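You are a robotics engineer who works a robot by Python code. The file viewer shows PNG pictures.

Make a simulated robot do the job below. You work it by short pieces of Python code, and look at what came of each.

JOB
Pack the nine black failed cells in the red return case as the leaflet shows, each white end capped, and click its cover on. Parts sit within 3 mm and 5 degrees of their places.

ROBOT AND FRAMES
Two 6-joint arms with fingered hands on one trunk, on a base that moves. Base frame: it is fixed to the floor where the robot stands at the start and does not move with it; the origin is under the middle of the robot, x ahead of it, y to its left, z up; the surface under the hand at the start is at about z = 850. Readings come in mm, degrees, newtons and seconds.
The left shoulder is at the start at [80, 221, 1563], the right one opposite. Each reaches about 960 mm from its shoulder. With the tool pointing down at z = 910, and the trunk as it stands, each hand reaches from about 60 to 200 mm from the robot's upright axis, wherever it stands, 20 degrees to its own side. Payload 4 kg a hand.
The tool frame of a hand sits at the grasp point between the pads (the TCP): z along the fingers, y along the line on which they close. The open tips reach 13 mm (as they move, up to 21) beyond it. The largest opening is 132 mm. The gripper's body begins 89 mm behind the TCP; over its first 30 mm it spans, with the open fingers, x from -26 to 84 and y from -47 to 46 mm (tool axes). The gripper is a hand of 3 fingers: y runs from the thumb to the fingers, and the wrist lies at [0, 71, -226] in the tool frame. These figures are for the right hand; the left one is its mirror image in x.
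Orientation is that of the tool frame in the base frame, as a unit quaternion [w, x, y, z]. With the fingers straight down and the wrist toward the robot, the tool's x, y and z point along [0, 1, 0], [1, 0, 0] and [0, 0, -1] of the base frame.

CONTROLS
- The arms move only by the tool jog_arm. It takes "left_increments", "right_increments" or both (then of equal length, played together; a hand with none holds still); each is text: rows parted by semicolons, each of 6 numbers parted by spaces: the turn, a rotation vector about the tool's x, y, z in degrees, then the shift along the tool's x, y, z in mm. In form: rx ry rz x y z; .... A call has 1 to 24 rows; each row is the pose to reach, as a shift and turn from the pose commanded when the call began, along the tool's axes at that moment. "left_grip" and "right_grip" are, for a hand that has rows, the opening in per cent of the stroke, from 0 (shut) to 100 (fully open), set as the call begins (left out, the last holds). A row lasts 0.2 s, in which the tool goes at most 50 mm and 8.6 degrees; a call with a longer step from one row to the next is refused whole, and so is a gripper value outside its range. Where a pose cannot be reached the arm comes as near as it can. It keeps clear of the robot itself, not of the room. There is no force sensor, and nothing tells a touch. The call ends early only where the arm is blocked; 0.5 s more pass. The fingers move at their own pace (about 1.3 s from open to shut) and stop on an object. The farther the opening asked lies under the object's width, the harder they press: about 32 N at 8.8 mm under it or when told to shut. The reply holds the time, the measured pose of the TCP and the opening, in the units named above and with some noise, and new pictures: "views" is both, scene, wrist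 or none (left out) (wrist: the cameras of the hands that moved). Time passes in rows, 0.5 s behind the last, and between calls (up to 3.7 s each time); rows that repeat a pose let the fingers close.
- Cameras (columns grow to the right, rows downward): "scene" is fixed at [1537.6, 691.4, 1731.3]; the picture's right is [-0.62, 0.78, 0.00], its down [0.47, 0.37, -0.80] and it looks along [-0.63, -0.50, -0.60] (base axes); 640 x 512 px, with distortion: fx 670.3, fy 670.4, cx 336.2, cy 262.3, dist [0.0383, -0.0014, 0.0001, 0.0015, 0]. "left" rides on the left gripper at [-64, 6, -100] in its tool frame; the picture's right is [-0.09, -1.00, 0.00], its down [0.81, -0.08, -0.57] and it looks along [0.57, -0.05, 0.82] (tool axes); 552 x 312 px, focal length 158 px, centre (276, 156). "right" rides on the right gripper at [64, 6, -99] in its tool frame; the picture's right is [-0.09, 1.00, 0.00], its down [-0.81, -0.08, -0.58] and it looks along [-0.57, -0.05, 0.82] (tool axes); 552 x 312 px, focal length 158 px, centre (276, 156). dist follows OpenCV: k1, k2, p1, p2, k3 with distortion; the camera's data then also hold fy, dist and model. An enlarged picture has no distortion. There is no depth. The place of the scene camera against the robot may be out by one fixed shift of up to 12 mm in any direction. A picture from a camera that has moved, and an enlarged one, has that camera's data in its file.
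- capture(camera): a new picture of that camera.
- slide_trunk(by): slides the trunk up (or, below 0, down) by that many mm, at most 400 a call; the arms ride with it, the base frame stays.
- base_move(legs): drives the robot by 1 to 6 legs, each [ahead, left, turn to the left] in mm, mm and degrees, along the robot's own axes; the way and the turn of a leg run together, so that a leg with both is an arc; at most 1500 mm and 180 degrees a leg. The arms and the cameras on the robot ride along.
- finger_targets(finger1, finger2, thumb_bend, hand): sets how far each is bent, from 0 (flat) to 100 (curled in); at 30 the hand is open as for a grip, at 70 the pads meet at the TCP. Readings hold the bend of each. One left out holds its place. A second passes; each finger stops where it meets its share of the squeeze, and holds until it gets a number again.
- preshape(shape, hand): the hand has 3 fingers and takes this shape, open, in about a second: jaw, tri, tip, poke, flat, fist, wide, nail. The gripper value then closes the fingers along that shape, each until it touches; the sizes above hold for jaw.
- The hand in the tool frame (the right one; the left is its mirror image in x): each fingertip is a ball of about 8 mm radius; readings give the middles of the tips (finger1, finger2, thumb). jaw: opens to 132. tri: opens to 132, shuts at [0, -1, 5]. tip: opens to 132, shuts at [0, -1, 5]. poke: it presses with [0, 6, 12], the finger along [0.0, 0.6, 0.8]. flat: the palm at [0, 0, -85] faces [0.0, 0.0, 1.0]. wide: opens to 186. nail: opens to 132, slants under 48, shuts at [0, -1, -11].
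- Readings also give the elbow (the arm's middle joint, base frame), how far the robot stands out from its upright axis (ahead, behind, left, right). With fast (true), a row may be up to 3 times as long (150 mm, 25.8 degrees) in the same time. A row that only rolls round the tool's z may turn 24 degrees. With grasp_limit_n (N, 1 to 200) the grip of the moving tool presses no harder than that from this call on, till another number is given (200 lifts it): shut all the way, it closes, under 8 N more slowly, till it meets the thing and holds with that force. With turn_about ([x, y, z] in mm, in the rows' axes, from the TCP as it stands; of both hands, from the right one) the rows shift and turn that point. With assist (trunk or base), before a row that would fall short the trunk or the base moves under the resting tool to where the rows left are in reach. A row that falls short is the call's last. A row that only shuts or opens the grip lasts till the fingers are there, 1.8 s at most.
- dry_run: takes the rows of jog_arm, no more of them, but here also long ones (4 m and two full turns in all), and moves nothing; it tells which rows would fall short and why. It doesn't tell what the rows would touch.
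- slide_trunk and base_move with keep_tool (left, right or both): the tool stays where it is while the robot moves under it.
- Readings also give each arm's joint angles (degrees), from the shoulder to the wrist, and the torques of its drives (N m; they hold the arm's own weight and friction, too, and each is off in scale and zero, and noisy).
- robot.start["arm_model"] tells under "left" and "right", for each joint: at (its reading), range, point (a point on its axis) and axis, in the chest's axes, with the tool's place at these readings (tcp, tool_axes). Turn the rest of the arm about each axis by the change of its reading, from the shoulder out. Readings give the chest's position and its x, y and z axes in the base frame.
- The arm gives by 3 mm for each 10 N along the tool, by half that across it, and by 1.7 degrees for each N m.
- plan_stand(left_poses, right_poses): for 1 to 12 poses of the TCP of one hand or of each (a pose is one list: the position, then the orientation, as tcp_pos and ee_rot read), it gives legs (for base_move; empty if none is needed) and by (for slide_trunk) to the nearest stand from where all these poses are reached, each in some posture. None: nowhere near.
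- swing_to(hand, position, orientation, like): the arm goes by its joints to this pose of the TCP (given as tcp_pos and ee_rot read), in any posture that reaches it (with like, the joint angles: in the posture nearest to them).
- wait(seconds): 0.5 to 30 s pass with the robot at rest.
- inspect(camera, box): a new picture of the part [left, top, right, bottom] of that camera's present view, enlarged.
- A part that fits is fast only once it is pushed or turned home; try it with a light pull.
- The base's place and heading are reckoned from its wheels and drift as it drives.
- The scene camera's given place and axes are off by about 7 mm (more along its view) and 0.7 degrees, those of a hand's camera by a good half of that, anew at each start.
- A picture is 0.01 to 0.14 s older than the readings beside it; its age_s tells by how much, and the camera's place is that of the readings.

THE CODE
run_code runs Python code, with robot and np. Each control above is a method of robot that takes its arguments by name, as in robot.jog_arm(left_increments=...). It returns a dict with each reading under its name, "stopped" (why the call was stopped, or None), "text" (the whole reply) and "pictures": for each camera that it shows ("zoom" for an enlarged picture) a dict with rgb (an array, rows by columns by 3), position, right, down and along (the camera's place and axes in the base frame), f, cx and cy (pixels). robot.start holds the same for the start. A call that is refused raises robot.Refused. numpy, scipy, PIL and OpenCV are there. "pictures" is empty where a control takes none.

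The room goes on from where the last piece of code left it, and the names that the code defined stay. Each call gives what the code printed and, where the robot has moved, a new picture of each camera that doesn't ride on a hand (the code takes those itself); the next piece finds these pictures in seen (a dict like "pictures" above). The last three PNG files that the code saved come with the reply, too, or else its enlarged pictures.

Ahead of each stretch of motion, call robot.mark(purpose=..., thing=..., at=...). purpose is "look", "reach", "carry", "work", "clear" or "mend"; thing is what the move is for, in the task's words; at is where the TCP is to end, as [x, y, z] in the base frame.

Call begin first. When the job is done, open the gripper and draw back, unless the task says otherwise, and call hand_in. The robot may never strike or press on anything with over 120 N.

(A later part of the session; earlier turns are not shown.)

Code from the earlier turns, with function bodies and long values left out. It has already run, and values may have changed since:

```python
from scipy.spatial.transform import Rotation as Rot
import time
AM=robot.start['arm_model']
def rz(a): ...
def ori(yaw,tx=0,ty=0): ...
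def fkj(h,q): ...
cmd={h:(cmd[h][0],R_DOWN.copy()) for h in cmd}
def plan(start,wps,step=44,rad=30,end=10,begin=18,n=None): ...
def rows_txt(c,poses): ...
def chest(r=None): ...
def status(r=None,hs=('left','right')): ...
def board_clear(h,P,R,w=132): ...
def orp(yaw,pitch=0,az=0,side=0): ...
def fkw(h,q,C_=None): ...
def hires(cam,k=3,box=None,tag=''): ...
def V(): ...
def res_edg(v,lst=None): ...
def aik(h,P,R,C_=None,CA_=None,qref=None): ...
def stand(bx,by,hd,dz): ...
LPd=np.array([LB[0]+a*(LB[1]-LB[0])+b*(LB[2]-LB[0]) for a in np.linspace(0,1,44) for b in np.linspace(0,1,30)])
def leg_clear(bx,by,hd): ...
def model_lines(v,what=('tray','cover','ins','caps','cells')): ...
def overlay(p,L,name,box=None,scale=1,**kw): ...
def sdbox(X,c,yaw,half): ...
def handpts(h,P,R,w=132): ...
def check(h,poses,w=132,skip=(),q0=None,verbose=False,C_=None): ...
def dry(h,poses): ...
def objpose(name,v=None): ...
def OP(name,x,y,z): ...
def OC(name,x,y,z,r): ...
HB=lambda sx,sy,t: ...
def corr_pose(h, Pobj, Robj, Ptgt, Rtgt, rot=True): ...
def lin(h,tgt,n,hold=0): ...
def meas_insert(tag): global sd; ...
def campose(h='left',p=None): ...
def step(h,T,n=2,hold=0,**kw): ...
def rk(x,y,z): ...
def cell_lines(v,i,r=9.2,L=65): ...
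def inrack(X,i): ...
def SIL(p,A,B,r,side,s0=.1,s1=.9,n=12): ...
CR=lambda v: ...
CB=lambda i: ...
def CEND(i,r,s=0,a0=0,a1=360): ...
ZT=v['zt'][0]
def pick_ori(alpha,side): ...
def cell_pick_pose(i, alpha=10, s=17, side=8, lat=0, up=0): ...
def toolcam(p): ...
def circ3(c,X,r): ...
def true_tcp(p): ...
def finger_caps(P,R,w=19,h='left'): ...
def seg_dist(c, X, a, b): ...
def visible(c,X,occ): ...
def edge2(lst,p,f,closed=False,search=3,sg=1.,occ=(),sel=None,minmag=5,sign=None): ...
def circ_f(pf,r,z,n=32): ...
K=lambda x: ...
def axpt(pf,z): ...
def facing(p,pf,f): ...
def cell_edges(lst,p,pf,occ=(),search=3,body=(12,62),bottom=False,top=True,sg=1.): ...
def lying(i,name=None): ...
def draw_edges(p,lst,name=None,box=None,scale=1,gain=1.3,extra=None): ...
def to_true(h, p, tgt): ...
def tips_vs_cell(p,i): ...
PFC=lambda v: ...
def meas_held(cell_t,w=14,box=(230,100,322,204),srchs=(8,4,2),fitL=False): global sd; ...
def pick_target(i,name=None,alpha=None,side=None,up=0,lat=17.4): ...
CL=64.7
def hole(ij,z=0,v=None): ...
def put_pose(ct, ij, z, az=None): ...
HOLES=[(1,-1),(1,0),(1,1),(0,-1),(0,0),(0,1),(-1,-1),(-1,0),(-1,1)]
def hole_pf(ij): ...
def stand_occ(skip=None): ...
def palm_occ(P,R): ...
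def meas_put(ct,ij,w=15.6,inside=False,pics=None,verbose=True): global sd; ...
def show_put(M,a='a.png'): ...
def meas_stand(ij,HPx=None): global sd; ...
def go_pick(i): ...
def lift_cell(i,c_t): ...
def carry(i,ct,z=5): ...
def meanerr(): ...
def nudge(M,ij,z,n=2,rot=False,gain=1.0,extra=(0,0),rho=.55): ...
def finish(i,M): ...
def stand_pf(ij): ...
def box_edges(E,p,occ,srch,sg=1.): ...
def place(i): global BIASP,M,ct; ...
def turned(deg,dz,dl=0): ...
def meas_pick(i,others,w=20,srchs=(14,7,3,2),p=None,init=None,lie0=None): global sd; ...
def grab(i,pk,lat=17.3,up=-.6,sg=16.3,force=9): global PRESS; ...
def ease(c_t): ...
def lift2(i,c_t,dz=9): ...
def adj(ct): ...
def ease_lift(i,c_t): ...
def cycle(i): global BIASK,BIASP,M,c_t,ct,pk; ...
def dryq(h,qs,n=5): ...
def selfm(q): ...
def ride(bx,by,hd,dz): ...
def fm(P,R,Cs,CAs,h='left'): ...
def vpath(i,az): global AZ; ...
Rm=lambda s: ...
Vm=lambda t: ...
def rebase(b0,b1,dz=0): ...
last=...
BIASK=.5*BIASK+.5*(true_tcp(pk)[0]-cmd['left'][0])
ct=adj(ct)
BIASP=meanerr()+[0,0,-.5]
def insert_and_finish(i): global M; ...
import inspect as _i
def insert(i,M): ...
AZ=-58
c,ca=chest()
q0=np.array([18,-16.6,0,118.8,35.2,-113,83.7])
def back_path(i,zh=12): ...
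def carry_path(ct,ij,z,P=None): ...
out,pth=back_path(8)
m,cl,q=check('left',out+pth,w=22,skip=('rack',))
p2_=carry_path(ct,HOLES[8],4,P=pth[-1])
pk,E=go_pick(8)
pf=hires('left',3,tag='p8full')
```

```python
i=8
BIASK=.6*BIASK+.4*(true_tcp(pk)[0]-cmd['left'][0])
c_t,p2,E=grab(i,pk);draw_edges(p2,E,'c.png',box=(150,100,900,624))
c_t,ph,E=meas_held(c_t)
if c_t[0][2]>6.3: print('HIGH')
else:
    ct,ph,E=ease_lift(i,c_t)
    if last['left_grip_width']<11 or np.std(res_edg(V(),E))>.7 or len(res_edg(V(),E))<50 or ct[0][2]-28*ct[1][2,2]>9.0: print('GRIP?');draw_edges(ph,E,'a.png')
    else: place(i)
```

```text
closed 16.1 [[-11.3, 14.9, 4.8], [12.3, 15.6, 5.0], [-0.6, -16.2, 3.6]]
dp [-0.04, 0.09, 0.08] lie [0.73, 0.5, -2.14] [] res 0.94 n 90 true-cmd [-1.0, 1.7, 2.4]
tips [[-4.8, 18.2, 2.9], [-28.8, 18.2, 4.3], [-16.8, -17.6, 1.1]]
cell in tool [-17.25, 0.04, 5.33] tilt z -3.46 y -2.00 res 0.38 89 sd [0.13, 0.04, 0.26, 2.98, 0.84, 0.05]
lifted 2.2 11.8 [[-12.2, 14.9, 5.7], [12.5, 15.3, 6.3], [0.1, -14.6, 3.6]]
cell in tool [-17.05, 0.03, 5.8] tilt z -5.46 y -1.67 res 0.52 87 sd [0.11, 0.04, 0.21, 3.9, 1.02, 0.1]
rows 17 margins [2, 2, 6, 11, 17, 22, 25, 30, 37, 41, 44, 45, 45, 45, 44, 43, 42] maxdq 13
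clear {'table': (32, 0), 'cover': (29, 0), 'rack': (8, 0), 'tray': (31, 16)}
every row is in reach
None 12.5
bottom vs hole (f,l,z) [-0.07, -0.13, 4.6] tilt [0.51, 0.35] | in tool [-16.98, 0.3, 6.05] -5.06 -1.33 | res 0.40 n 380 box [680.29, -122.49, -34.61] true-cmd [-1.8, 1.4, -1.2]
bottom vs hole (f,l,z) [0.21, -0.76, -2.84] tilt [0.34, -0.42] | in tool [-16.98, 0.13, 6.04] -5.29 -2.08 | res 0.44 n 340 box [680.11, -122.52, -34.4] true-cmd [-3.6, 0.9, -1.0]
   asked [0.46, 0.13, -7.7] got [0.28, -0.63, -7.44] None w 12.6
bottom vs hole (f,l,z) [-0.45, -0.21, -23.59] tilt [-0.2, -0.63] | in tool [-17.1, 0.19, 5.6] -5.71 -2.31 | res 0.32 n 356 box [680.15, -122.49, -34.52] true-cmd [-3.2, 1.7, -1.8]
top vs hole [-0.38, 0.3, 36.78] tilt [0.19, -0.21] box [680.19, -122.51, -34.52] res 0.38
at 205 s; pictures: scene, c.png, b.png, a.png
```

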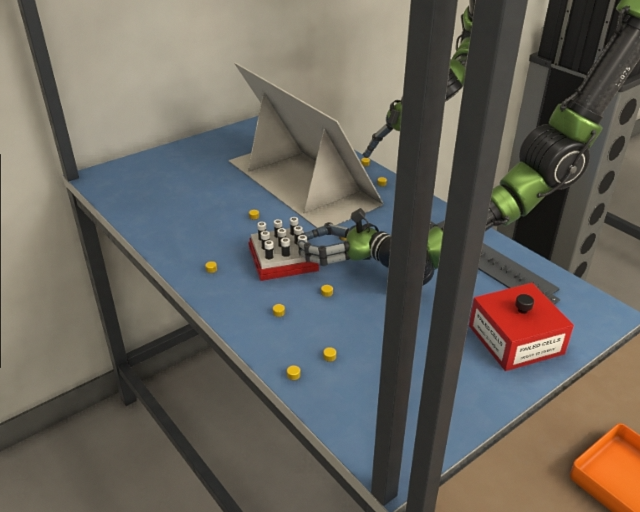

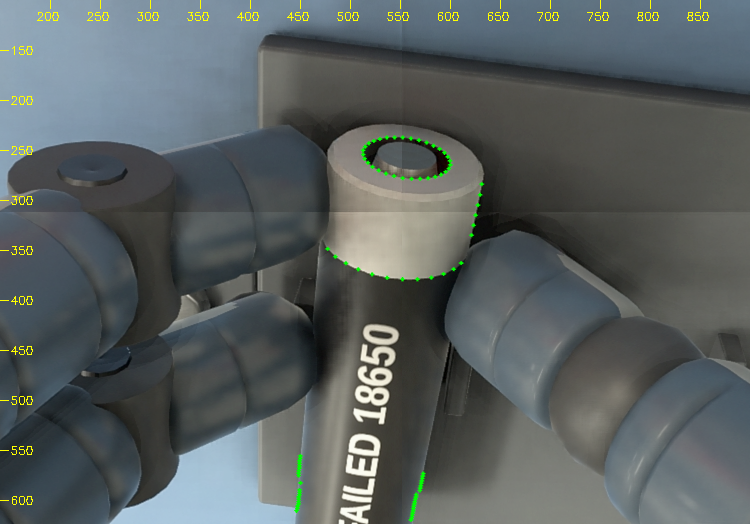

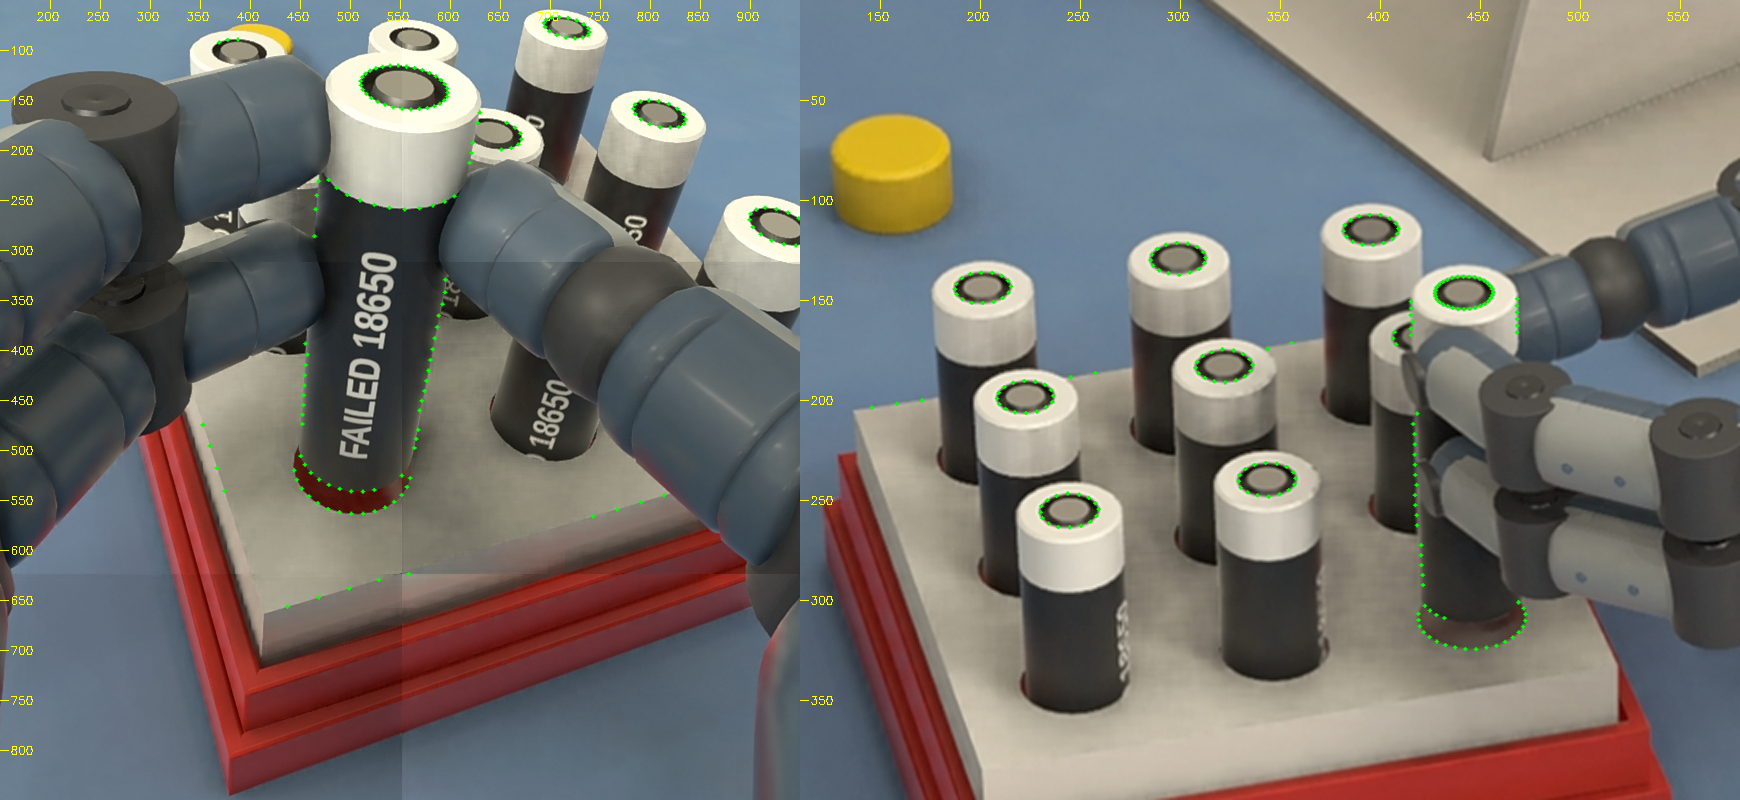

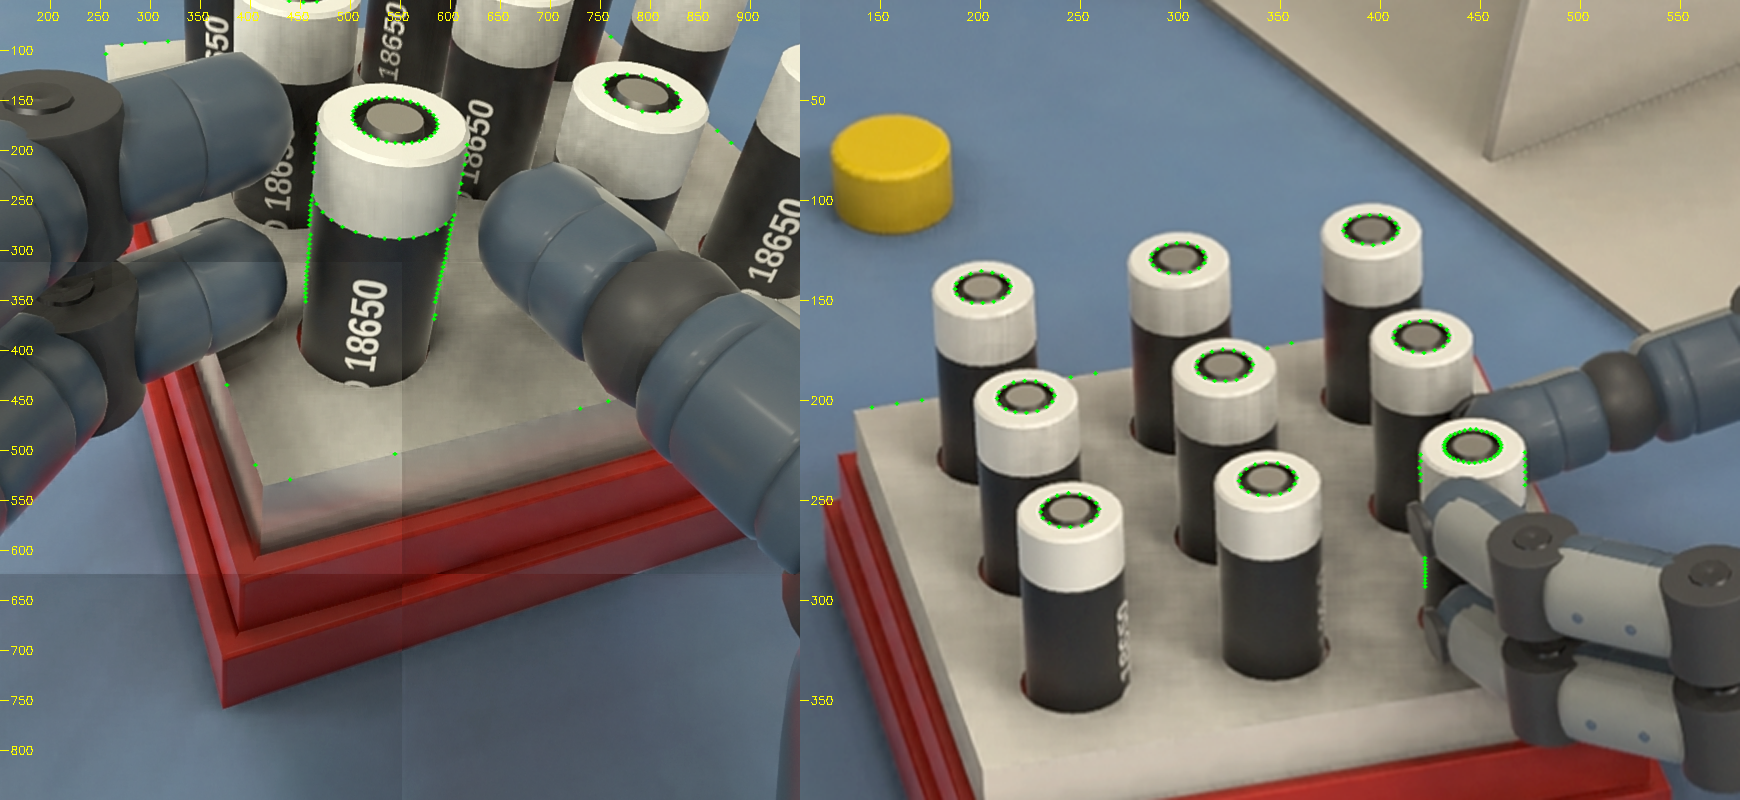

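```python
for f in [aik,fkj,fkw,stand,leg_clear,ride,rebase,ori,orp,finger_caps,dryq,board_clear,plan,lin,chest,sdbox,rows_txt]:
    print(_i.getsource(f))
status();print(last['text'])
```

```text
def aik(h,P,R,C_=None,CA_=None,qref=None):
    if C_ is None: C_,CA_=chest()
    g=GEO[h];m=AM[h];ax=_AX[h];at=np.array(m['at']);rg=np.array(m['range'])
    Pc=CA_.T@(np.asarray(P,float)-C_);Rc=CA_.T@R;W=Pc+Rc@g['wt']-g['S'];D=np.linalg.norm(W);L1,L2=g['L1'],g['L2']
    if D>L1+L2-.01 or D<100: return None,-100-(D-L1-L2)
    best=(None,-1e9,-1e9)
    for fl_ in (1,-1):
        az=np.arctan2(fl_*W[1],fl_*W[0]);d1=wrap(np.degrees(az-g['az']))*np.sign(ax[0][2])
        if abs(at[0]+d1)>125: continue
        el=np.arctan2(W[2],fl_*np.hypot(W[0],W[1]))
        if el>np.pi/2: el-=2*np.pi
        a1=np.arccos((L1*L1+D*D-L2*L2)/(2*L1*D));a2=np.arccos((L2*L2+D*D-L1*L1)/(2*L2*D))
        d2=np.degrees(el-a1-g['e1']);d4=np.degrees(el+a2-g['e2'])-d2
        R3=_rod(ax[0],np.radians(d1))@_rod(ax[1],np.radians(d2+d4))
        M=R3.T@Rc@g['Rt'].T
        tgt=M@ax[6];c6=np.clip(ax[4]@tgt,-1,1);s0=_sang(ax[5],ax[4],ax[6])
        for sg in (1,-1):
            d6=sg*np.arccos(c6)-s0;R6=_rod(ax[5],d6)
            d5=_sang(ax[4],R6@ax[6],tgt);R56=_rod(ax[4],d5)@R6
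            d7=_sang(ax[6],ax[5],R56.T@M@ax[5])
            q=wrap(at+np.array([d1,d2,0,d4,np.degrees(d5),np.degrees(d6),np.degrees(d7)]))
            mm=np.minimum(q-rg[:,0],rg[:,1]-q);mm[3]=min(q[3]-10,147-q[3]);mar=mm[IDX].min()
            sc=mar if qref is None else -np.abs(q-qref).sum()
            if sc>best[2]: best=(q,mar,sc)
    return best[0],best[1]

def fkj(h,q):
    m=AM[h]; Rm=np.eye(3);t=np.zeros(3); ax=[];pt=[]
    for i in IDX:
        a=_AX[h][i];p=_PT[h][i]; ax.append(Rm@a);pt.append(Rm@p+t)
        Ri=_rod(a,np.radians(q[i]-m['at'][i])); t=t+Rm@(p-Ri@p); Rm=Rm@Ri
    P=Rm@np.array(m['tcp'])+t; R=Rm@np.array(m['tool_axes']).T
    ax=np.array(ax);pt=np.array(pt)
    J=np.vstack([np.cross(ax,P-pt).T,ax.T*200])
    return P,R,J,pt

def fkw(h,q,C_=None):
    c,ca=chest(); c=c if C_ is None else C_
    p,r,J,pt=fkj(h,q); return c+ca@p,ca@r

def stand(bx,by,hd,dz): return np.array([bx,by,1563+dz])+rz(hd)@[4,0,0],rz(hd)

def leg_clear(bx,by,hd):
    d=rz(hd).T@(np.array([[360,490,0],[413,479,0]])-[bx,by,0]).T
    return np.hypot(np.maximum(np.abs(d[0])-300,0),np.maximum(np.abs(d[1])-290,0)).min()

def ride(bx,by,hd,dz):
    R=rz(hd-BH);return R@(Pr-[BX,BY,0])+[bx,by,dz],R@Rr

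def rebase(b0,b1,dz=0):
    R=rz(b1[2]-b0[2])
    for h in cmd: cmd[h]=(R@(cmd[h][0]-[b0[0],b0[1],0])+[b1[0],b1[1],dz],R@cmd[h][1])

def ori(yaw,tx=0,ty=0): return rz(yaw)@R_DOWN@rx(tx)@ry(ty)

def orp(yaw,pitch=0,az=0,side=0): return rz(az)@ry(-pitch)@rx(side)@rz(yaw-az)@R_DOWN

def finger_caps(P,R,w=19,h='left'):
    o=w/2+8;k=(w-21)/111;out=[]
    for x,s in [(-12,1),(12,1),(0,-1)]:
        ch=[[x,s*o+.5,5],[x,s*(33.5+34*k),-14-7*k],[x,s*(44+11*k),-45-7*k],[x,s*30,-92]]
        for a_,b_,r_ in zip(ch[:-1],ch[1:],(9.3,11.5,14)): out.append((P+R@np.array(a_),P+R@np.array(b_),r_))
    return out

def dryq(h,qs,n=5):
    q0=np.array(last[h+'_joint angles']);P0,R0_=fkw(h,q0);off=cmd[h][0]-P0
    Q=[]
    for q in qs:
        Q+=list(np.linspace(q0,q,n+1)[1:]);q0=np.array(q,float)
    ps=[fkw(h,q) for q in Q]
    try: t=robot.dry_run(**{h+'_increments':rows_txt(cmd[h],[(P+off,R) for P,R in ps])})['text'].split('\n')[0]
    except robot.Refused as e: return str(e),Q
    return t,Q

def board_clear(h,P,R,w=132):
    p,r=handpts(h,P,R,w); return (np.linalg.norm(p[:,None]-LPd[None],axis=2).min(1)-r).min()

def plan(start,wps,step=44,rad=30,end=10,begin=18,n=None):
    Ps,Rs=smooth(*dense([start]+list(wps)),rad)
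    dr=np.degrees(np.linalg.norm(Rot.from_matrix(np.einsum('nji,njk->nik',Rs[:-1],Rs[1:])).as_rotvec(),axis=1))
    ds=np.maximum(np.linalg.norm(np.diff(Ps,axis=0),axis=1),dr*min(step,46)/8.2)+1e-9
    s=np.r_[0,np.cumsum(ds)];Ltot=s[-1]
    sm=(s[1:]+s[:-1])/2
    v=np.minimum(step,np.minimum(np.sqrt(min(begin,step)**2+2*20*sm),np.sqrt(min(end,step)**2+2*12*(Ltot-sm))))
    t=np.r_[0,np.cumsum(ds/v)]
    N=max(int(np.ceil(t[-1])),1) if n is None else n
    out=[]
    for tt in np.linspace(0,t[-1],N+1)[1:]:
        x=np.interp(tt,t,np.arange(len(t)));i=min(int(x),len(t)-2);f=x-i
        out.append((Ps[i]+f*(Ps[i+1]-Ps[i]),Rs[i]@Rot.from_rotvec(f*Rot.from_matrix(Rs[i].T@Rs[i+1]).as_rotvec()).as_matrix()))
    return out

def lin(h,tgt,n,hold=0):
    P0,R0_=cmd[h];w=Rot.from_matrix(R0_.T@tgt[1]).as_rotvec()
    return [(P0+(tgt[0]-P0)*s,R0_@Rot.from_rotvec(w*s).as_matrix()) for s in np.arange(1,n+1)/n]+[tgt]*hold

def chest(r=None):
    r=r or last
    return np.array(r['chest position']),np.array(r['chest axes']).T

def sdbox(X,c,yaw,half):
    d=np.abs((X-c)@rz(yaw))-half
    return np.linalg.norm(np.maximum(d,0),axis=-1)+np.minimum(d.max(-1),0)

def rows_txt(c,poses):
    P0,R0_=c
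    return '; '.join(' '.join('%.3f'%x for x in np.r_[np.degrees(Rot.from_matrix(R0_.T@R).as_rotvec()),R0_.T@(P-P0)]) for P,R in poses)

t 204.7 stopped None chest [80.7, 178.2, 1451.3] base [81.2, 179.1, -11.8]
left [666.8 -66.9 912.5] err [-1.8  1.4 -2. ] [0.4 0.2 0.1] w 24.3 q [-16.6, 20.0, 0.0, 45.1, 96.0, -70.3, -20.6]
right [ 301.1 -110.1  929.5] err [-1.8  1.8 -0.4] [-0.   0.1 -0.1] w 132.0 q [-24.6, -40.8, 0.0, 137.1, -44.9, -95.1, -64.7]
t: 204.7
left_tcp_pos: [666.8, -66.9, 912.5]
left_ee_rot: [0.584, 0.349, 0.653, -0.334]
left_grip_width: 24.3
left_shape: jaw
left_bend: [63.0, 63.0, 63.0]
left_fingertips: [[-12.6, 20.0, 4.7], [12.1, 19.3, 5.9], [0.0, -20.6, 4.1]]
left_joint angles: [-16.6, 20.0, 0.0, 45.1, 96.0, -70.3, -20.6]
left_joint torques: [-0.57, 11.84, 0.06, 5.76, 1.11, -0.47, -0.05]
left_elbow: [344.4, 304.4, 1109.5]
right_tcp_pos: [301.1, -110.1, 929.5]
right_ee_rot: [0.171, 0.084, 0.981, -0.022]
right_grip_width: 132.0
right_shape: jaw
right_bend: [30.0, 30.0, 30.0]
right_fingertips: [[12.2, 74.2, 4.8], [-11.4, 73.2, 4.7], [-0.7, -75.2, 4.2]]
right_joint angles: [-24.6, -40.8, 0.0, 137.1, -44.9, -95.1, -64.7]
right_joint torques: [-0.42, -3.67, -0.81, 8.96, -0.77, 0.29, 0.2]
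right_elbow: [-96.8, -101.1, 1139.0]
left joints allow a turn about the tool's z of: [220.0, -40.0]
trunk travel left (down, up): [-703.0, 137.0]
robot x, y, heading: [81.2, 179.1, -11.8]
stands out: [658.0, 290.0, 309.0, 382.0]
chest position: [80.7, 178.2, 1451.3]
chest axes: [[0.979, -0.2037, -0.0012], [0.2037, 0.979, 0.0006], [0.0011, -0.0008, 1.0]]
at 205 s; pictures: none, as the robot has not moved
```

```python
from scipy.spatial import cKDTree
BT=cKDTree(LPd);print(len(LPd))
CAP={i:V()['cap%d'%i].copy() for i in range(9)};print({i:np.round(c,1).tolist() for i,c in CAP.items()},V()['capd'])
TRAYH=77
def armpts(h,q,c,ca):
    pt=c+fkj(h,q)[3]@ca.T
    return np.vstack([np.linspace(pt[1],pt[2],5),np.linspace(pt[3],pt[4],7)]),np.r_[[60]*5,[52]*7]
def evalp(h,P,R,c,ca,w=30,qref=None):
    q,m=aik(h,P,R,c,ca,qref=qref)
    if q is None: return None,-99,-99
    X,r=handpts(h,P,R,w);A,ra=armpts(h,q,c,ca);X=np.vstack([X,A]);r=np.r_[r,ra]
    cl=(BT.query(X)[0]-r).min()
    cl=min(cl,(sdbox(X,np.array([1020,410,1400]),-12,np.array([22,50,600]))-r).min())
    return q,m,cl
YW=np.arange(-180,180,20)
def feas(P,c,ca,h='left',zs=(0,),mm=7,cc=22):
    out=[]
    for y in YW:
        ok=True
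        for z in zs:
            q,m,cl=evalp(h,np.array(P)+[0,0,z],ori(y),c,ca)
            if m<mm or cl<cc or (h=='left' and selfm(q)<1): ok=False;break
        out.append(ok)
    return np.array(out)
def evalstand(bx,by,hd,dz,verbose=False):
    c,ca=stand(bx,by,hd,dz);n=[]
    T=[('cap%d'%i,np.r_[CAP[i],865]) for i in range(9)]+[('h%d%d'%ij,hole(ij,40)) for ij in [(1,-1),(-1,-1),(1,1),(-1,1)]]+[('cover',[589,390,945])]
    for nm,P in T:
        f=feas(P,c,ca);n.append(int(f.sum()))
        if verbose: print(nm.ljust(6),''.join('#' if x else '.' for x in f))
    return n
t0=time.time();print(evalstand(100,170,-50,-100,True),time.time()-t0)
print(evalstand(215,154,-34,-80,True))
```

```text
1320
{0: [599.0, -286.9], 1: [529.9, -68.9], 2: [216.5, -238.8], 3: [274.9, -142.7], 4: [806.4, -212.7], 5: [710.4, 27.5], 6: [818.5, -7.2], 7: [849.7, 147.1], 8: [926.2, 126.2]} [11.6 13.8]
cap0   ..................
cap1   ...........####.#.
cap2   #.......#####.####
cap3   #........####.####
cap4   ...............#.#
cap5   ####........####..
cap6   ######....#######.
cap7   ######.....######.
cap8   ####..........###.
h1-1   ...........####..#
h-1-1  ...........####...
h11    ####.......#####.#
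h-11   ###.........####.#
cover  ....##..........##
[0, 5, 10, 9, 2, 8, 13, 12, 7, 5, 4, 10, 8, 4] 0.3537633419036865
cap0   ...........##.....
cap1   ..........####.##.
cap2   #......######.####
cap3   #.......#####.####
cap4   .............#####
cap5   ####.......#####.#
cap6   #####.....######.#
cap7   #####.......#####.
cap8   #######....######.
h1-1   ###.......#####.##
h-1-1  ..........#####.#.
h11    ###........####..#
h-11   ###........####.##
cover  ..................
[2, 6, 11, 10, 5, 10, 12, 10, 13, 10, 6, 8, 9, 0]
at 205 s; pictures: none, as the robot has not moved
```

```python
res_=[]
t0=time.time()
for bx in (120,170,220):
  for by in (60,110,160):
    for hd in (-25,-35,-45):
      if leg_clear(bx,by,hd)<35: continue
      if bx>239+.216*by-35: continue
      for dz in (-110,-60,-10,40):
        n=evalstand(bx,by,hd,dz);res_.append((min(n),sum(n),bx,by,hd,dz,n))
res_.sort(key=lambda r:(-r[0],-r[1]))
for r in res_[:25]: print(r)
print(time.time()-t0)
```

```text
(2, 128, 170, 60, -45, -10, [2, 6, 13, 12, 6, 12, 17, 17, 8, 7, 5, 10, 10, 3])
(1, 130, 170, 110, -45, -10, [1, 7, 18, 11, 3, 12, 14, 17, 8, 11, 6, 11, 10, 1])
(1, 129, 170, 60, -45, 40, [1, 7, 18, 14, 2, 15, 10, 10, 4, 13, 7, 12, 12, 4])
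(1, 120, 120, 60, -45, -60, [1, 6, 10, 10, 6, 10, 17, 17, 7, 5, 5, 9, 9, 8])
(1, 120, 170, 60, -35, -10, [1, 6, 15, 12, 3, 12, 12, 13, 6, 8, 6, 12, 10, 4])
(1, 114, 120, 60, -45, -10, [1, 7, 13, 12, 3, 12, 10, 10, 4, 7, 5, 11, 10, 9])
(1, 110, 170, 110, -45, -60, [1, 6, 12, 10, 7, 10, 12, 11, 11, 5, 5, 10, 9, 1])
(1, 101, 120, 160, -45, -110, [1, 5, 10, 9, 3, 9, 14, 11, 9, 5, 5, 9, 8, 3])
(0, 140, 220, 110, -45, 40, [2, 9, 8, 17, 3, 15, 14, 18, 8, 13, 8, 13, 12, 0])
(0, 135, 220, 160, -45, 40, [0, 9, 6, 18, 0, 16, 11, 17, 7, 14, 8, 17, 12, 0])
(0, 134, 170, 110, -45, 40, [1, 8, 10, 16, 0, 18, 9, 12, 4, 18, 7, 16, 12, 3])
(0, 134, 220, 110, -35, 40, [1, 10, 7, 18, 0, 16, 10, 14, 6, 14, 8, 17, 12, 1])
(0, 134, 220, 110, -45, -10, [3, 8, 13, 12, 8, 11, 14, 14, 14, 11, 6, 11, 9, 0])
(0, 130, 120, 60, -45, 40, [0, 8, 17, 14, 0, 17, 6, 6, 0, 17, 6, 17, 12, 10])
(0, 130, 170, 60, -35, 40, [1, 8, 13, 15, 0, 17, 8, 9, 2, 15, 7, 17, 12, 6])
(0, 130, 220, 110, -35, -10, [2, 8, 11, 14, 4, 12, 17, 14, 9, 12, 6, 11, 10, 0])
(0, 128, 220, 160, -45, -10, [2, 7, 9, 14, 4, 12, 17, 13, 11, 12, 6, 11, 10, 0])
(0, 124, 170, 60, -25, -10, [0, 7, 17, 12, 0, 13, 9, 12, 4, 15, 6, 13, 10, 6])
(0, 123, 220, 160, -35, -10, [1, 7, 8, 16, 0, 12, 12, 17, 8, 12, 7, 13, 10, 0])
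(0, 121, 170, 110, -35, -10, [1, 7, 12, 12, 0, 13, 11, 14, 6, 15, 6, 12, 10, 2])
(0, 121, 170, 160, -45, -10, [1, 7, 10, 12, 0, 12, 12, 16, 7, 15, 6, 12, 11, 0])
(0, 121, 220, 110, -45, -60, [7, 7, 12, 10, 9, 10, 11, 11, 13, 9, 5, 9, 8, 0])
(0, 120, 170, 160, -45, 40, [0, 9, 7, 17, 0, 17, 8, 9, 4, 10, 10, 13, 14, 2])
(0, 120, 220, 110, -35, -60, [2, 7, 15, 11, 8, 10, 11, 11, 13, 10, 5, 9, 8, 0])
(0, 119, 220, 160, -45, -60, [3, 7, 12, 11, 7, 10, 11, 11, 14, 10, 6, 8, 9, 0])
35.61400604248047
at 205 s; pictures: none, as the robot has not moved
```

```python
def evalright(bx,by,hd,dz):
    c,ca=stand(bx,by,hd,dz)
    T=[('cap%d'%i,np.r_[CAP[i],865]) for i in (2,3,1)]+[('h%d%d'%ij,hole(ij,40)) for ij in [(1,-1),(-1,-1),(0,0),(1,1),(-1,1)]]
    print((bx,by,hd,dz),'yaw -180..160')
    for nm,P in T:
        r=[evalp('right',P,ori(y),c,ca) for y in YW]
        print(nm.ljust(6),' '.join('%4d'%min(x[2],99) if x[1]>6 else '   .' for x in r))
for s in [(81,179,-12,-112),(81,179,-12,-40),(81,179,-12,20),(220,110,-45,-60),(215,154,-34,-60),(215,154,-34,0),(170,130,-20,0)]: evalright(*s);print(leg_clear(*s[:3]))
```

```text
(81, 179, -12, -112) yaw -180..160
cap2     68   72    .    .    .    .    .    .    .    .    .   68   74   81   82    .   70   68
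cap3     36   39   45   41    .    .    .    .    .    .    .    .   41   48   49   43   38   36
cap1      .  -30  -46  -48  -47  -39    .    .    .    .    .    .    .   38   20   18   29   10
h1-1    -33  -34  -39  -29  -24   -9    .    .    .    .    .    .   -5  -14  -16  -29  -31    .
h-1-1     .  -34  -31  -40  -32    .    .    .    .    .    .    .    .    4    3    0  -14    .
h00       .  -40  -31  -39  -31  -23    .    .    .    .    .    .    .   12   12    5   -6  -23
h11       .  -34  -31  -24   -9   20    .    .    .    .    .    .   65   34   24   13    4  -12
h-11      .  -20  -35  -33  -37  -31    .    .    .    .    .    .    .   44   46   40   30   14
72.21126556636841
(81, 179, -12, -40) yaw -180..160
cap2     68   72   77    .    .    .    .    .    .    .   65   68   74   81   82    .   70   68
cap3     36   39   45   41   37    .    .    .    .    .    .   35   41   48   49   43   38   36
cap1      .  -30  -46  -48  -46  -34  -46    .    .    .    .    .   44   38   20   18   29   10
h1-1    -13   -7   -6    7   25    .    .    .    .    .    .    .   61   26   10   -2   -8    .
h-1-1     .  -19  -17  -16   -9   -5    .    .    .    .    .    .   17   17   12    7   -5  -13
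h00       .  -16   -9   -6    9   26   66    .    .    .    .    .   52   37   27   18    4   -8
h11       .   -1    9   24    .    .    .    .    .    .    .    .    .    .   62   39   23    7
h-11      .   -6  -14   -8   -4   11   29   63    .    .    .   81   67   61   55   49   36   22
72.21126556636841
(81, 179, -12, 20) yaw -180..160
cap2     68   72   77   70    .    .    .    .    .   65   65   68   74   81   82    .   70   68
cap3     36   39   45   41   37   38    .    .    .    .   33   35   41   48   49   43   38   36
cap1      .  -30  -46  -48  -44  -37  -42  -37  -16    1   19   35   46   38   20   18   29   10
h1-1     10   16   29   51    .    .    .    .    .    .    .    .    .    .   50   29   14    9
h-1-1     .   -5   -3    5   13   30   51    .    .    .    .   63   46   36   27   16    5   -3
h00       .    6   13   29   55    .    .    .    .    .    .    .    .    .   54   37   22   11
h11       .   36   56    .    .    .    .    .    .    .    .    .    .    .    .    .   56   39
h-11      .    8    7   15   32    .    .    .    .    .    .    .    .   95   75   62   47   33
72.21126556636841
(220, 110, -45, -60) yaw -180..160
cap2     68   72   77    .    .    .    .    .    .    .   65   68   74   81   82   75   70   68
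cap3     36   39   45   41   37    .    .    .    .    .    .    .   41   48   49   43   38   36
cap1      .  -30  -46  -48  -47  -34  -45    .    .    .    .    .    .   38   20   18   29   10
h1-1      .  -20  -21  -11   -3   16   42    .    .    .    .   52   22    1   -7  -19  -18  -22
h-1-1     .  -24  -23  -26  -18  -20    .    .    .    .    .    .    .    0   -1   -3  -15  -21
h00       .  -25  -18  -21  -10    0   18    .   69    .    .    .   24   13    8    0   -9  -21
h11       .  -15   -9    0   20   67    .    .    .    .    .    .    .   66   34   14    3  -10
h-11      .  -19  -25  -18  -17   -8    4    .    .    .    .    .   43   38   38   31   22    7
77.69552621700467
(215, 154, -34, -60) yaw -180..160
cap2     68   72    .    .    .    .    .    .    .    .   65   68   74   81   82   75   70   68
cap3     36   39   45   41    .    .    .    .    .    .    .    .   41   48   49   43   38   36
cap1      .  -30  -46  -48  -48  -35    .    .    .    .    .    .    .   38   20   18   29   10
h1-1    -26  -25  -28  -20  -16   -4    .    .    .    .    .    .   -1  -10  -13  -24  -23    .
h-1-1     .  -26  -24  -29  -23    .    .    .    .    .    .    .    .    2    2    0  -12  -20
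h00       .  -29  -23  -28  -21  -14    .    .    .    .    .    .   13   10   10    2   -6  -20
h11       .  -24  -21  -15   -3   16   47    .    .    .    .   84   49   31   21   11    2  -12
h-11      .  -18  -28  -23  -26  -20    .    .    .    .    .    .    .   39   41   35   26   12
69.63959538175232
(215, 154, -34, 0) yaw -180..160
cap2     68   72   77    .    .    .    .    .    .   65   65   68   74   81   82   75   70   68
cap3     36   39   45   41   37    .    .    .    .    .    .   35   41   48   49   43   38   36
cap1      .  -30  -46  -48  -44  -36  -46    .    .    .    .    .   40   38   20   18   29   10
h1-1     -6   -1    0   10   23   46   84    .    .    .    .   79   45   25   13    1   -3   -6
h-1-1     .  -13  -12   -9   -3    0    .    .    .    .    .    .   17   18   13    8   -3   -9
h00       .   -9   -3    0   12   25   45   69    .    .   86   63   46   36   26   18    6   -4
h11       .    3   13   24   48    .    .    .    .    .    .    .    .   87   55   37   23   10
h-11      .   -2   -8   -2    2   15   27   46   64    .   75   69   62   57   52   46   34   21
69.63959538175232
(170, 130, -20, 0) yaw -180..160
cap2     68   72   77    .    .    .    .    .    .   65   65   68   74   81   82   75   70   68
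cap3     36   39   45   41   37   38    .    .    .    .    .   35   41   48   49   43   38    .
cap1      .  -30  -46  -48  -43  -36  -45    .    .    .    .    .   34   38   20   18   29   10
h1-1      .   -4   -4    5   14   32   52   78    .    .   84   56   35   17    7   -2   -4   -8
h-1-1     .  -13  -13  -11   -6   -3    .    .    .    .    .    .   10   10    6    4   -6  -10
h00       .  -10   -5   -3    7   16   33   49    .    .    .   49   36   26   18   10    0   -8
h11       .    0    8   16   36   63    .    .    .    .    .    .    .   68   44   27   16    3
h-11      .   -6  -10   -4   -1    9   20   35    .    .    .    .   51   46   43   36   27   14
113.27317071480405
at 205 s; pictures: none, as the robot has not moved
```

```python
def fing_pts(w,h='left'):
    o=w/2+8.2;k=(w-21)/111;X=[];r=[]
    for x,s,z0 in [(-12,1,4.9),(12,1,4.9),(0,-1,3.7)]:
        a=np.array([x,s*o,z0]);b=np.array([x,s*(33.5+34*k),-14-7*k]);c_=np.array([x,s*(44+11*k),-45])
        for t in np.linspace(0,1,9): X.append(a+(b-a)*t);r.append(8.2+min(t*2,1)*.6+(2.2 if t>.85 else 0))
    return np.array(X),np.array(r)
def sdcyl(X,c,r,top):
    dr=np.hypot(X[:,0]-c[0],X[:,1]-c[1])-r;dz=X[:,2]-top
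    return np.hypot(np.maximum(dr,0),np.maximum(dz,0))+np.minimum(np.maximum(dr,dz),0)
ALL=[(a,b) for a in (1,0,-1) for b in (-1,0,1)]
def cap_clear(ij,phi,capped,hs=0,w=23,gd=3.2):
    # box frame, z=0 at cell tops; cap axis at tool y=-2, finger balls gd under the cap's top
    X,r=fing_pts(w);R=ori(phi);P=np.array([36*ij[0],36*ij[1],2+hs-gd])-R@[0,-2,4.9]
    X=P+X@R.T
    return min((sdcyl(X,36*np.array(k),11.6 if k in capped else 9.1,2 if k in capped else 0)-r).min() for k in ALL if k!=ij)
PH=np.arange(40,251,10)
print('psi       ',' '.join('%4d'%(p-35) for p in PH))
for ij,capped in [((0,0),[]),((0,0),[(1,1),(-1,1)]),((0,1),[(0,0)]),((0,1),[]),((-1,0),[(0,0)]),((1,1),[]),((1,1),ALL),((-1,1),ALL),((1,0),ALL),((0,-1),ALL),((1,-1),ALL),((-1,-1),ALL)]:
    for hs in (0,4):
        print(str(ij).ljust(8),len(capped),hs,' '.join('%4.1f'%min(cap_clear(ij,p,capped,hs),9.9) for p in PH))
print(evalstand(81,179,-12,-112,True))
```

```text
psi           5   15   25   35   45   55   65   75   85   95  105  115  125  135  145  155  165  175  185  195  205  215
(0, 0)   0 0 -5.3 -5.3 -7.0 -6.6 -4.1 -1.3 -4.1 -6.6 -7.0 -5.3 -5.3 -7.0 -6.6 -4.1 -1.3 -4.1 -6.6 -7.0 -5.3 -5.3 -7.0 -6.6
(0, 0)   0 4 -3.7 -3.7 -4.7 -4.1 -1.8  1.3 -1.8 -4.1 -4.7 -3.7 -3.7 -4.7 -4.1 -1.8  1.3 -1.8 -4.1 -4.7 -3.7 -3.7 -4.7 -4.1
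(0, 0)   2 0 -5.3 -5.3 -7.0 -6.6 -4.1 -1.3 -4.1 -6.6 -7.0 -5.3 -5.3 -7.0 -6.6 -4.1 -1.3 -4.1 -6.6 -7.0 -5.3 -5.3 -7.0 -6.6
(0, 0)   2 4 -3.7 -3.7 -4.7 -4.1 -1.8  1.3 -1.8 -4.1 -4.7 -3.7 -3.7 -4.7 -4.1 -1.8  1.3 -1.8 -4.1 -4.7 -3.7 -3.7 -4.7 -4.1
(0, 1)   1 0 -5.3 -1.8  0.7 -2.0 -3.9 -4.5 -3.9 -2.0  0.7 -1.8 -5.3 -7.0 -6.6 -4.1 -1.3 -4.1 -6.6 -7.0 -5.3 -8.1 -9.2 -9.2
(0, 1)   1 4 -3.7 -1.1  2.4  0.1 -1.4 -1.9 -1.4  0.1  2.4 -1.1 -3.7 -4.7 -4.1 -1.8  1.3 -1.8 -4.1 -4.7 -4.1 -6.9 -7.4 -7.2
(0, 1)   0 0 -5.3 -1.8  2.2  1.1 -0.7 -1.3 -0.7  1.1  2.2 -1.8 -5.3 -7.0 -6.6 -4.1 -1.3 -4.1 -6.6 -7.0 -5.3 -5.3 -7.0 -6.6
(0, 1)   0 4 -3.7 -1.1  2.6  3.3  1.8  1.3  1.8  3.3  2.6 -1.1 -3.7 -4.7 -4.1 -1.8  1.3 -1.8 -4.1 -4.7 -3.7 -3.7 -4.7 -4.1
(-1, 0)  1 0 -8.1 -5.3 -7.0 -6.6 -4.1 -1.3 -4.1 -6.6 -7.0 -5.3 -1.8  0.7 -2.0 -3.9 -4.5 -3.9 -2.0  0.7 -1.8 -5.3 -7.0 -6.6
(-1, 0)  1 4 -6.9 -4.1 -4.7 -4.1 -1.8  1.3 -1.8 -4.1 -4.7 -3.7 -1.1  2.4  0.1 -1.4 -1.9 -1.4  0.1  2.4 -1.1 -3.7 -4.7 -4.1
(1, 1)   0 0  7.0  7.0  3.8  1.1 -0.7 -1.3 -0.7  1.1  2.2 -1.8 -5.3 -7.0 -6.6 -4.1 -0.7 -4.1 -6.6 -7.0 -5.3 -5.3 -7.0 -6.6
(1, 1)   0 4  8.3  8.3  5.5  3.3  1.8  1.3  1.8  3.3  2.6 -1.1 -3.7 -4.7 -4.1 -1.8  1.4 -1.8 -4.1 -4.7 -3.7 -3.7 -4.7 -4.1
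(1, 1)   9 0  4.1  4.1  0.7 -2.0 -3.9 -4.5 -3.9 -2.0 -0.3 -4.4 -8.1 -9.2 -9.2 -6.9 -3.8 -6.9 -9.2 -9.2 -8.1 -8.1 -9.2 -9.2
(1, 1)   9 4  5.2  5.2  2.4  0.1 -1.4 -1.9 -1.4  0.1 -0.2 -4.1 -6.9 -7.4 -7.2 -4.8 -1.8 -4.8 -7.2 -7.4 -6.9 -6.9 -7.4 -7.2
(-1, 1)  9 0 -8.1 -4.4 -0.3 -2.0 -3.9 -4.5 -3.9 -2.0  0.7  4.1  4.1  0.7 -2.0 -3.9 -4.5 -3.9 -2.0 -0.3 -4.4 -8.1 -9.2 -9.2
(-1, 1)  9 4 -6.9 -4.1 -0.2  0.1 -1.4 -1.9 -1.4  0.1  2.4  5.2  5.2  2.4  0.1 -1.4 -1.9 -1.4  0.1 -0.2 -4.1 -6.9 -7.4 -7.2
(1, 0)   9 0 -4.4 -8.1 -9.2 -9.2 -6.9 -4.5 -6.9 -9.2 -9.2 -8.1 -8.1 -9.2 -9.2 -6.9 -3.8 -6.9 -9.2 -9.2 -8.1 -8.1 -9.2 -9.2
(1, 0)   9 4 -4.1 -6.9 -7.4 -7.2 -4.8 -1.9 -4.8 -7.2 -7.4 -6.9 -6.9 -7.4 -7.2 -4.8 -1.8 -4.8 -7.2 -7.4 -6.9 -6.9 -7.4 -7.2
(0, -1)  9 0 -8.1 -8.1 -9.2 -9.2 -6.9 -3.8 -6.9 -9.2 -9.2 -8.1 -8.1 -9.2 -9.2 -6.9 -4.5 -6.9 -9.2 -9.2 -8.1 -4.4 -0.3 -2.0
(0, -1)  9 4 -6.9 -6.9 -7.4 -7.2 -4.8 -1.8 -4.8 -7.2 -7.4 -6.9 -6.9 -7.4 -7.2 -4.8 -1.9 -4.8 -7.2 -7.4 -6.9 -4.1 -0.2  0.1
(1, -1)  9 0 -4.4 -8.1 -9.2 -9.2 -6.9 -3.8 -6.9 -9.2 -9.2 -8.1 -8.1 -9.2 -9.2 -6.9 -3.8 -6.9 -9.2 -9.2 -8.1 -4.4 -0.3 -2.0
(1, -1)  9 4 -4.1 -6.9 -7.4 -7.2 -4.8 -1.8 -4.8 -7.2 -7.4 -6.9 -6.9 -7.4 -7.2 -4.8 -1.8 -4.8 -7.2 -7.4 -6.9 -4.1 -0.2  0.1
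(-1, -1) 9 0 -8.1 -8.1 -9.2 -9.2 -6.9 -3.8 -6.9 -9.2 -9.2 -8.1 -4.4 -0.3 -2.0 -3.9 -4.5 -3.9 -2.0  0.7  4.1  4.1  0.7 -2.0
(-1, -1) 9 4 -6.9 -6.9 -7.4 -7.2 -4.8 -1.8 -4.8 -7.2 -7.4 -6.9 -4.1 -0.2  0.1 -1.4 -1.9 -1.4  0.1  2.4  5.2  5.2  2.4  0.1
cap0   ..................
cap1   .........######.#.
cap2   #........#####.###
cap3   ##.......#####.###
cap4   ..................
cap5   ###.........####.#
cap6   ..................
cap7   #...............#.
cap8   ..................
h1-1   ..................
h-1-1  ............###...
h11    ...............#..
h-11   ###.........####.#
cover  .####..........###
[0, 7, 9, 10, 0, 8, 0, 2, 0, 0, 3, 1, 8, 7]
at 205 s; pictures: none, as the robot has not moved
```

```python
def cap_clear(ij,phi,capped,hs=0,w=23,gd=3.2):
    X,r=fing_pts(w);R=ori(phi);P=np.array([36*ij[0],36*ij[1],2+hs-gd])-R@[0,2,4.9]
    X=P+X@R.T
    return min((sdcyl(X,36*np.array(k),11.6 if k in capped else 9.1,2 if k in capped else 0)-r).min() for k in ALL if k!=ij)
PH=np.arange(40,251,10)
print('psi          ',' '.join('%4d'%(p-35) for p in PH))
for ij,capped in [((0,0),[]),((0,1),[(0,0)]),((0,1),[]),((-1,0),[(0,0)]),((1,1),[]),((1,1),ALL),((-1,1),ALL),((1,0),ALL),((0,-1),ALL),((1,-1),ALL),((-1,-1),ALL)]:
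    for hs in (0,4):
        print(str(ij).ljust(9),len(capped),hs,' '.join('%4.1f'%min(cap_clear(ij,p,capped,hs),9.9) for p in PH))
for hs in (0,2,4,6): print(hs,[round(cap_clear((0,0),p,[],hs),1) for p in range(100,126,2)],[round(cap_clear((0,0),p,[],hs,w=18),1) for p in range(100,126,2)])
```

```text
psi              5   15   25   35   45   55   65   75   85   95  105  115  125  135  145  155  165  175  185  195  205  215
(0, 0)    0 0 -3.5 -3.5 -4.2 -3.6 -3.4 -4.3 -3.4 -3.6 -4.2 -3.5 -3.5 -4.2 -3.6 -3.4 -4.3 -3.4 -3.6 -4.2 -3.5 -3.5 -4.2 -3.6
(0, 0)    0 4 -1.8 -1.8 -1.9 -1.0 -1.0 -1.6 -1.0 -1.0 -1.9 -1.8 -1.8 -1.9 -1.0 -1.0 -1.6 -1.0 -1.0 -1.9 -1.8 -1.8 -1.9 -1.0
(0, 1)    1 0 -3.5 -1.4 -0.8 -4.3 -6.4 -7.4 -6.4 -4.3 -0.8 -1.4 -3.5 -4.2 -3.6 -3.4 -4.3 -3.4 -3.6 -4.2 -4.1 -6.5 -6.9 -6.7
(0, 1)    1 4 -1.8 -0.3  0.7 -2.2 -4.2 -4.8 -4.2 -2.2  0.7 -0.3 -1.8 -1.9 -1.0 -1.0 -1.6 -1.0 -1.0 -1.9 -3.2 -4.8 -4.9 -4.2
(0, 1)    0 0 -3.5 -1.4  1.9 -1.1 -3.4 -4.3 -3.4 -1.1  1.9 -1.4 -3.5 -4.2 -3.6 -3.4 -4.3 -3.4 -3.6 -4.2 -3.5 -3.5 -4.2 -3.6
(0, 1)    0 4 -1.8 -0.3  2.3  0.9 -1.0 -1.6 -1.0  0.9  2.3 -0.3 -1.8 -1.9 -1.0 -1.0 -1.6 -1.0 -1.0 -1.9 -1.8 -1.8 -1.9 -1.0
(-1, 0)   1 0 -6.5 -4.1 -4.2 -3.6 -3.4 -4.3 -3.4 -3.6 -4.2 -3.5 -1.4 -0.8 -4.3 -6.4 -7.4 -6.4 -4.3 -0.8 -1.4 -3.5 -4.2 -3.6
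(-1, 0)   1 4 -4.8 -3.2 -1.9 -1.0 -1.0 -1.6 -1.0 -1.0 -1.9 -1.8 -0.3  0.7 -2.2 -4.2 -4.8 -4.2 -2.2  0.7 -0.3 -1.8 -1.9 -1.0
(1, 1)    0 0  6.2  6.2  2.3 -1.1 -3.4 -4.3 -3.4 -1.1  1.9 -1.4 -3.5 -4.2 -3.6 -1.4  1.7 -1.4 -3.6 -4.2 -3.5 -3.5 -4.2 -3.6
(1, 1)    0 4  7.1  7.1  3.7  0.9 -1.0 -1.6 -1.0  0.9  2.3 -0.3 -1.8 -1.9 -1.0  1.1  3.9  1.1 -1.0 -1.9 -1.8 -1.8 -1.9 -1.0
(1, 1)    9 0  3.4  3.4 -0.8 -4.3 -6.4 -7.4 -6.4 -4.3 -0.8 -4.1 -6.5 -6.9 -6.7 -4.5 -1.5 -4.5 -6.7 -6.9 -6.5 -6.5 -6.9 -6.7
(1, 1)    9 4  4.2  4.2  0.7 -2.2 -4.2 -4.8 -4.2 -2.2 -0.6 -3.2 -4.8 -4.9 -4.2 -2.1  0.7 -2.1 -4.2 -4.9 -4.8 -4.8 -4.9 -4.2
(-1, 1)   9 0 -6.5 -4.1 -0.8 -4.3 -6.4 -7.4 -6.4 -4.3 -0.8  3.4  3.4 -0.8 -4.3 -6.4 -7.4 -6.4 -4.3 -0.8 -4.1 -6.5 -6.9 -6.7
(-1, 1)   9 4 -4.8 -3.2 -0.6 -2.2 -4.2 -4.8 -4.2 -2.2  0.7  4.2  4.2  0.7 -2.2 -4.2 -4.8 -4.2 -2.2 -0.6 -3.2 -4.8 -4.9 -4.2
(1, 0)    9 0 -4.1 -6.5 -6.9 -6.7 -6.4 -7.4 -6.4 -6.7 -6.9 -6.5 -6.5 -6.9 -6.7 -4.5 -1.5 -4.5 -6.7 -6.9 -6.5 -6.5 -6.9 -6.7
(1, 0)    9 4 -3.2 -4.8 -4.9 -4.2 -4.2 -4.8 -4.2 -4.2 -4.9 -4.8 -4.8 -4.9 -4.2 -2.1  0.7 -2.1 -4.2 -4.9 -4.8 -4.8 -4.9 -4.2
(0, -1)   9 0 -6.5 -6.5 -6.9 -6.7 -4.5 -1.5 -4.5 -6.7 -6.9 -6.5 -6.5 -6.9 -6.7 -6.4 -7.4 -6.4 -6.7 -6.9 -6.5 -4.1 -0.8 -4.3
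(0, -1)   9 4 -4.8 -4.8 -4.9 -4.2 -2.1  0.7 -2.1 -4.2 -4.9 -4.8 -4.8 -4.9 -4.2 -4.2 -4.8 -4.2 -4.2 -4.9 -4.8 -3.2 -0.6 -2.2
(1, -1)   9 0 -4.1 -6.5 -6.9 -6.7 -4.5 -1.5 -4.5 -6.7 -6.9 -6.5 -6.5 -6.9 -6.7 -4.5 -1.5 -4.5 -6.7 -6.9 -6.5 -4.1 -0.8 -4.3
(1, -1)   9 4 -3.2 -4.8 -4.9 -4.2 -2.1  0.7 -2.1 -4.2 -4.9 -4.8 -4.8 -4.9 -4.2 -2.1  0.7 -2.1 -4.2 -4.9 -4.8 -3.2 -0.6 -2.2
(-1, -1)  9 0 -6.5 -6.5 -6.9 -6.7 -4.5 -1.5 -4.5 -6.7 -6.9 -6.5 -4.1 -0.8 -4.3 -6.4 -7.4 -6.4 -4.3 -0.8  3.4  3.4 -0.8 -4.3
(-1, -1)  9 4 -4.8 -4.8 -4.9 -4.2 -2.1  0.7 -2.1 -4.2 -4.9 -4.8 -3.2 -0.6 -2.2 -4.2 -4.8 -4.2 -2.2  0.7  4.2  4.2  0.7 -2.2
0 [np.float64(-3.4), np.float64(-3.1), np.float64(-2.6), np.float64(-2.9), np.float64(-3.2), np.float64(-3.6), np.float64(-3.8), np.float64(-4.0), np.float64(-4.1), np.float64(-4.2), np.float64(-4.2), np.float64(-4.2), np.float64(-4.1)] [np.float64(-2.0), np.float64(-1.7), np.float64(-1.4), np.float64(-1.2), np.float64(-1.5), np.float64(-1.8), np.float64(-2.2), np.float64(-2.4), np.float64(-2.6), np.float64(-2.8), np.float64(-2.9), np.float64(-2.9), np.float64(-2.9)]
2 [np.float64(-2.3), np.float64(-2.0), np.float64(-1.6), np.float64(-1.4), np.float64(-1.9), np.float64(-2.2), np.float64(-2.5), np.float64(-2.8), np.float64(-3.0), np.float64(-3.1), np.float64(-3.2), np.float64(-3.2), np.float64(-3.2)] [np.float64(-0.6), np.float64(-0.3), np.float64(0.0), np.float64(0.1), np.float64(-0.3), np.float64(-0.6), np.float64(-0.9), np.float64(-1.1), np.float64(-1.3), np.float64(-1.4), np.float64(-1.5), np.float64(-1.5), np.float64(-1.6)]
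4 [np.float64(-1.0), np.float64(-0.7), np.float64(-0.4), np.float64(-0.3), np.float64(-0.7), np.float64(-1.0), np.float64(-1.3), np.float64(-1.5), np.float64(-1.6), np.float64(-1.7), np.float64(-1.9), np.float64(-2.0), np.float64(-2.0)] [np.float64(0.7), np.float64(0.9), np.float64(1.2), np.float64(1.5), np.float64(1.2), np.float64(0.8), np.float64(0.5), np.float64(0.2), np.float64(0.0), np.float64(-0.2), np.float64(-0.3), np.float64(-0.4), np.float64(-0.5)]
6 [np.float64(0.3), np.float64(0.5), np.float64(0.8), np.float64(1.1), np.float64(0.7), np.float64(0.3), np.float64(0.0), np.float64(-0.3), np.float64(-0.5), np.float64(-0.7), np.float64(-0.8), np.float64(-0.9), np.float64(-0.9)] [np.float64(2.1), np.float64(2.3), np.float64(2.5), np.float64(2.8), np.float64(2.4), np.float64(2.1), np.float64(1.8), np.float64(1.6), np.float64(1.4), np.float64(1.2), np.float64(1.1), np.float64(0.9), np.float64(0.8)]
at 205 s; pictures: none, as the robot has not moved
```

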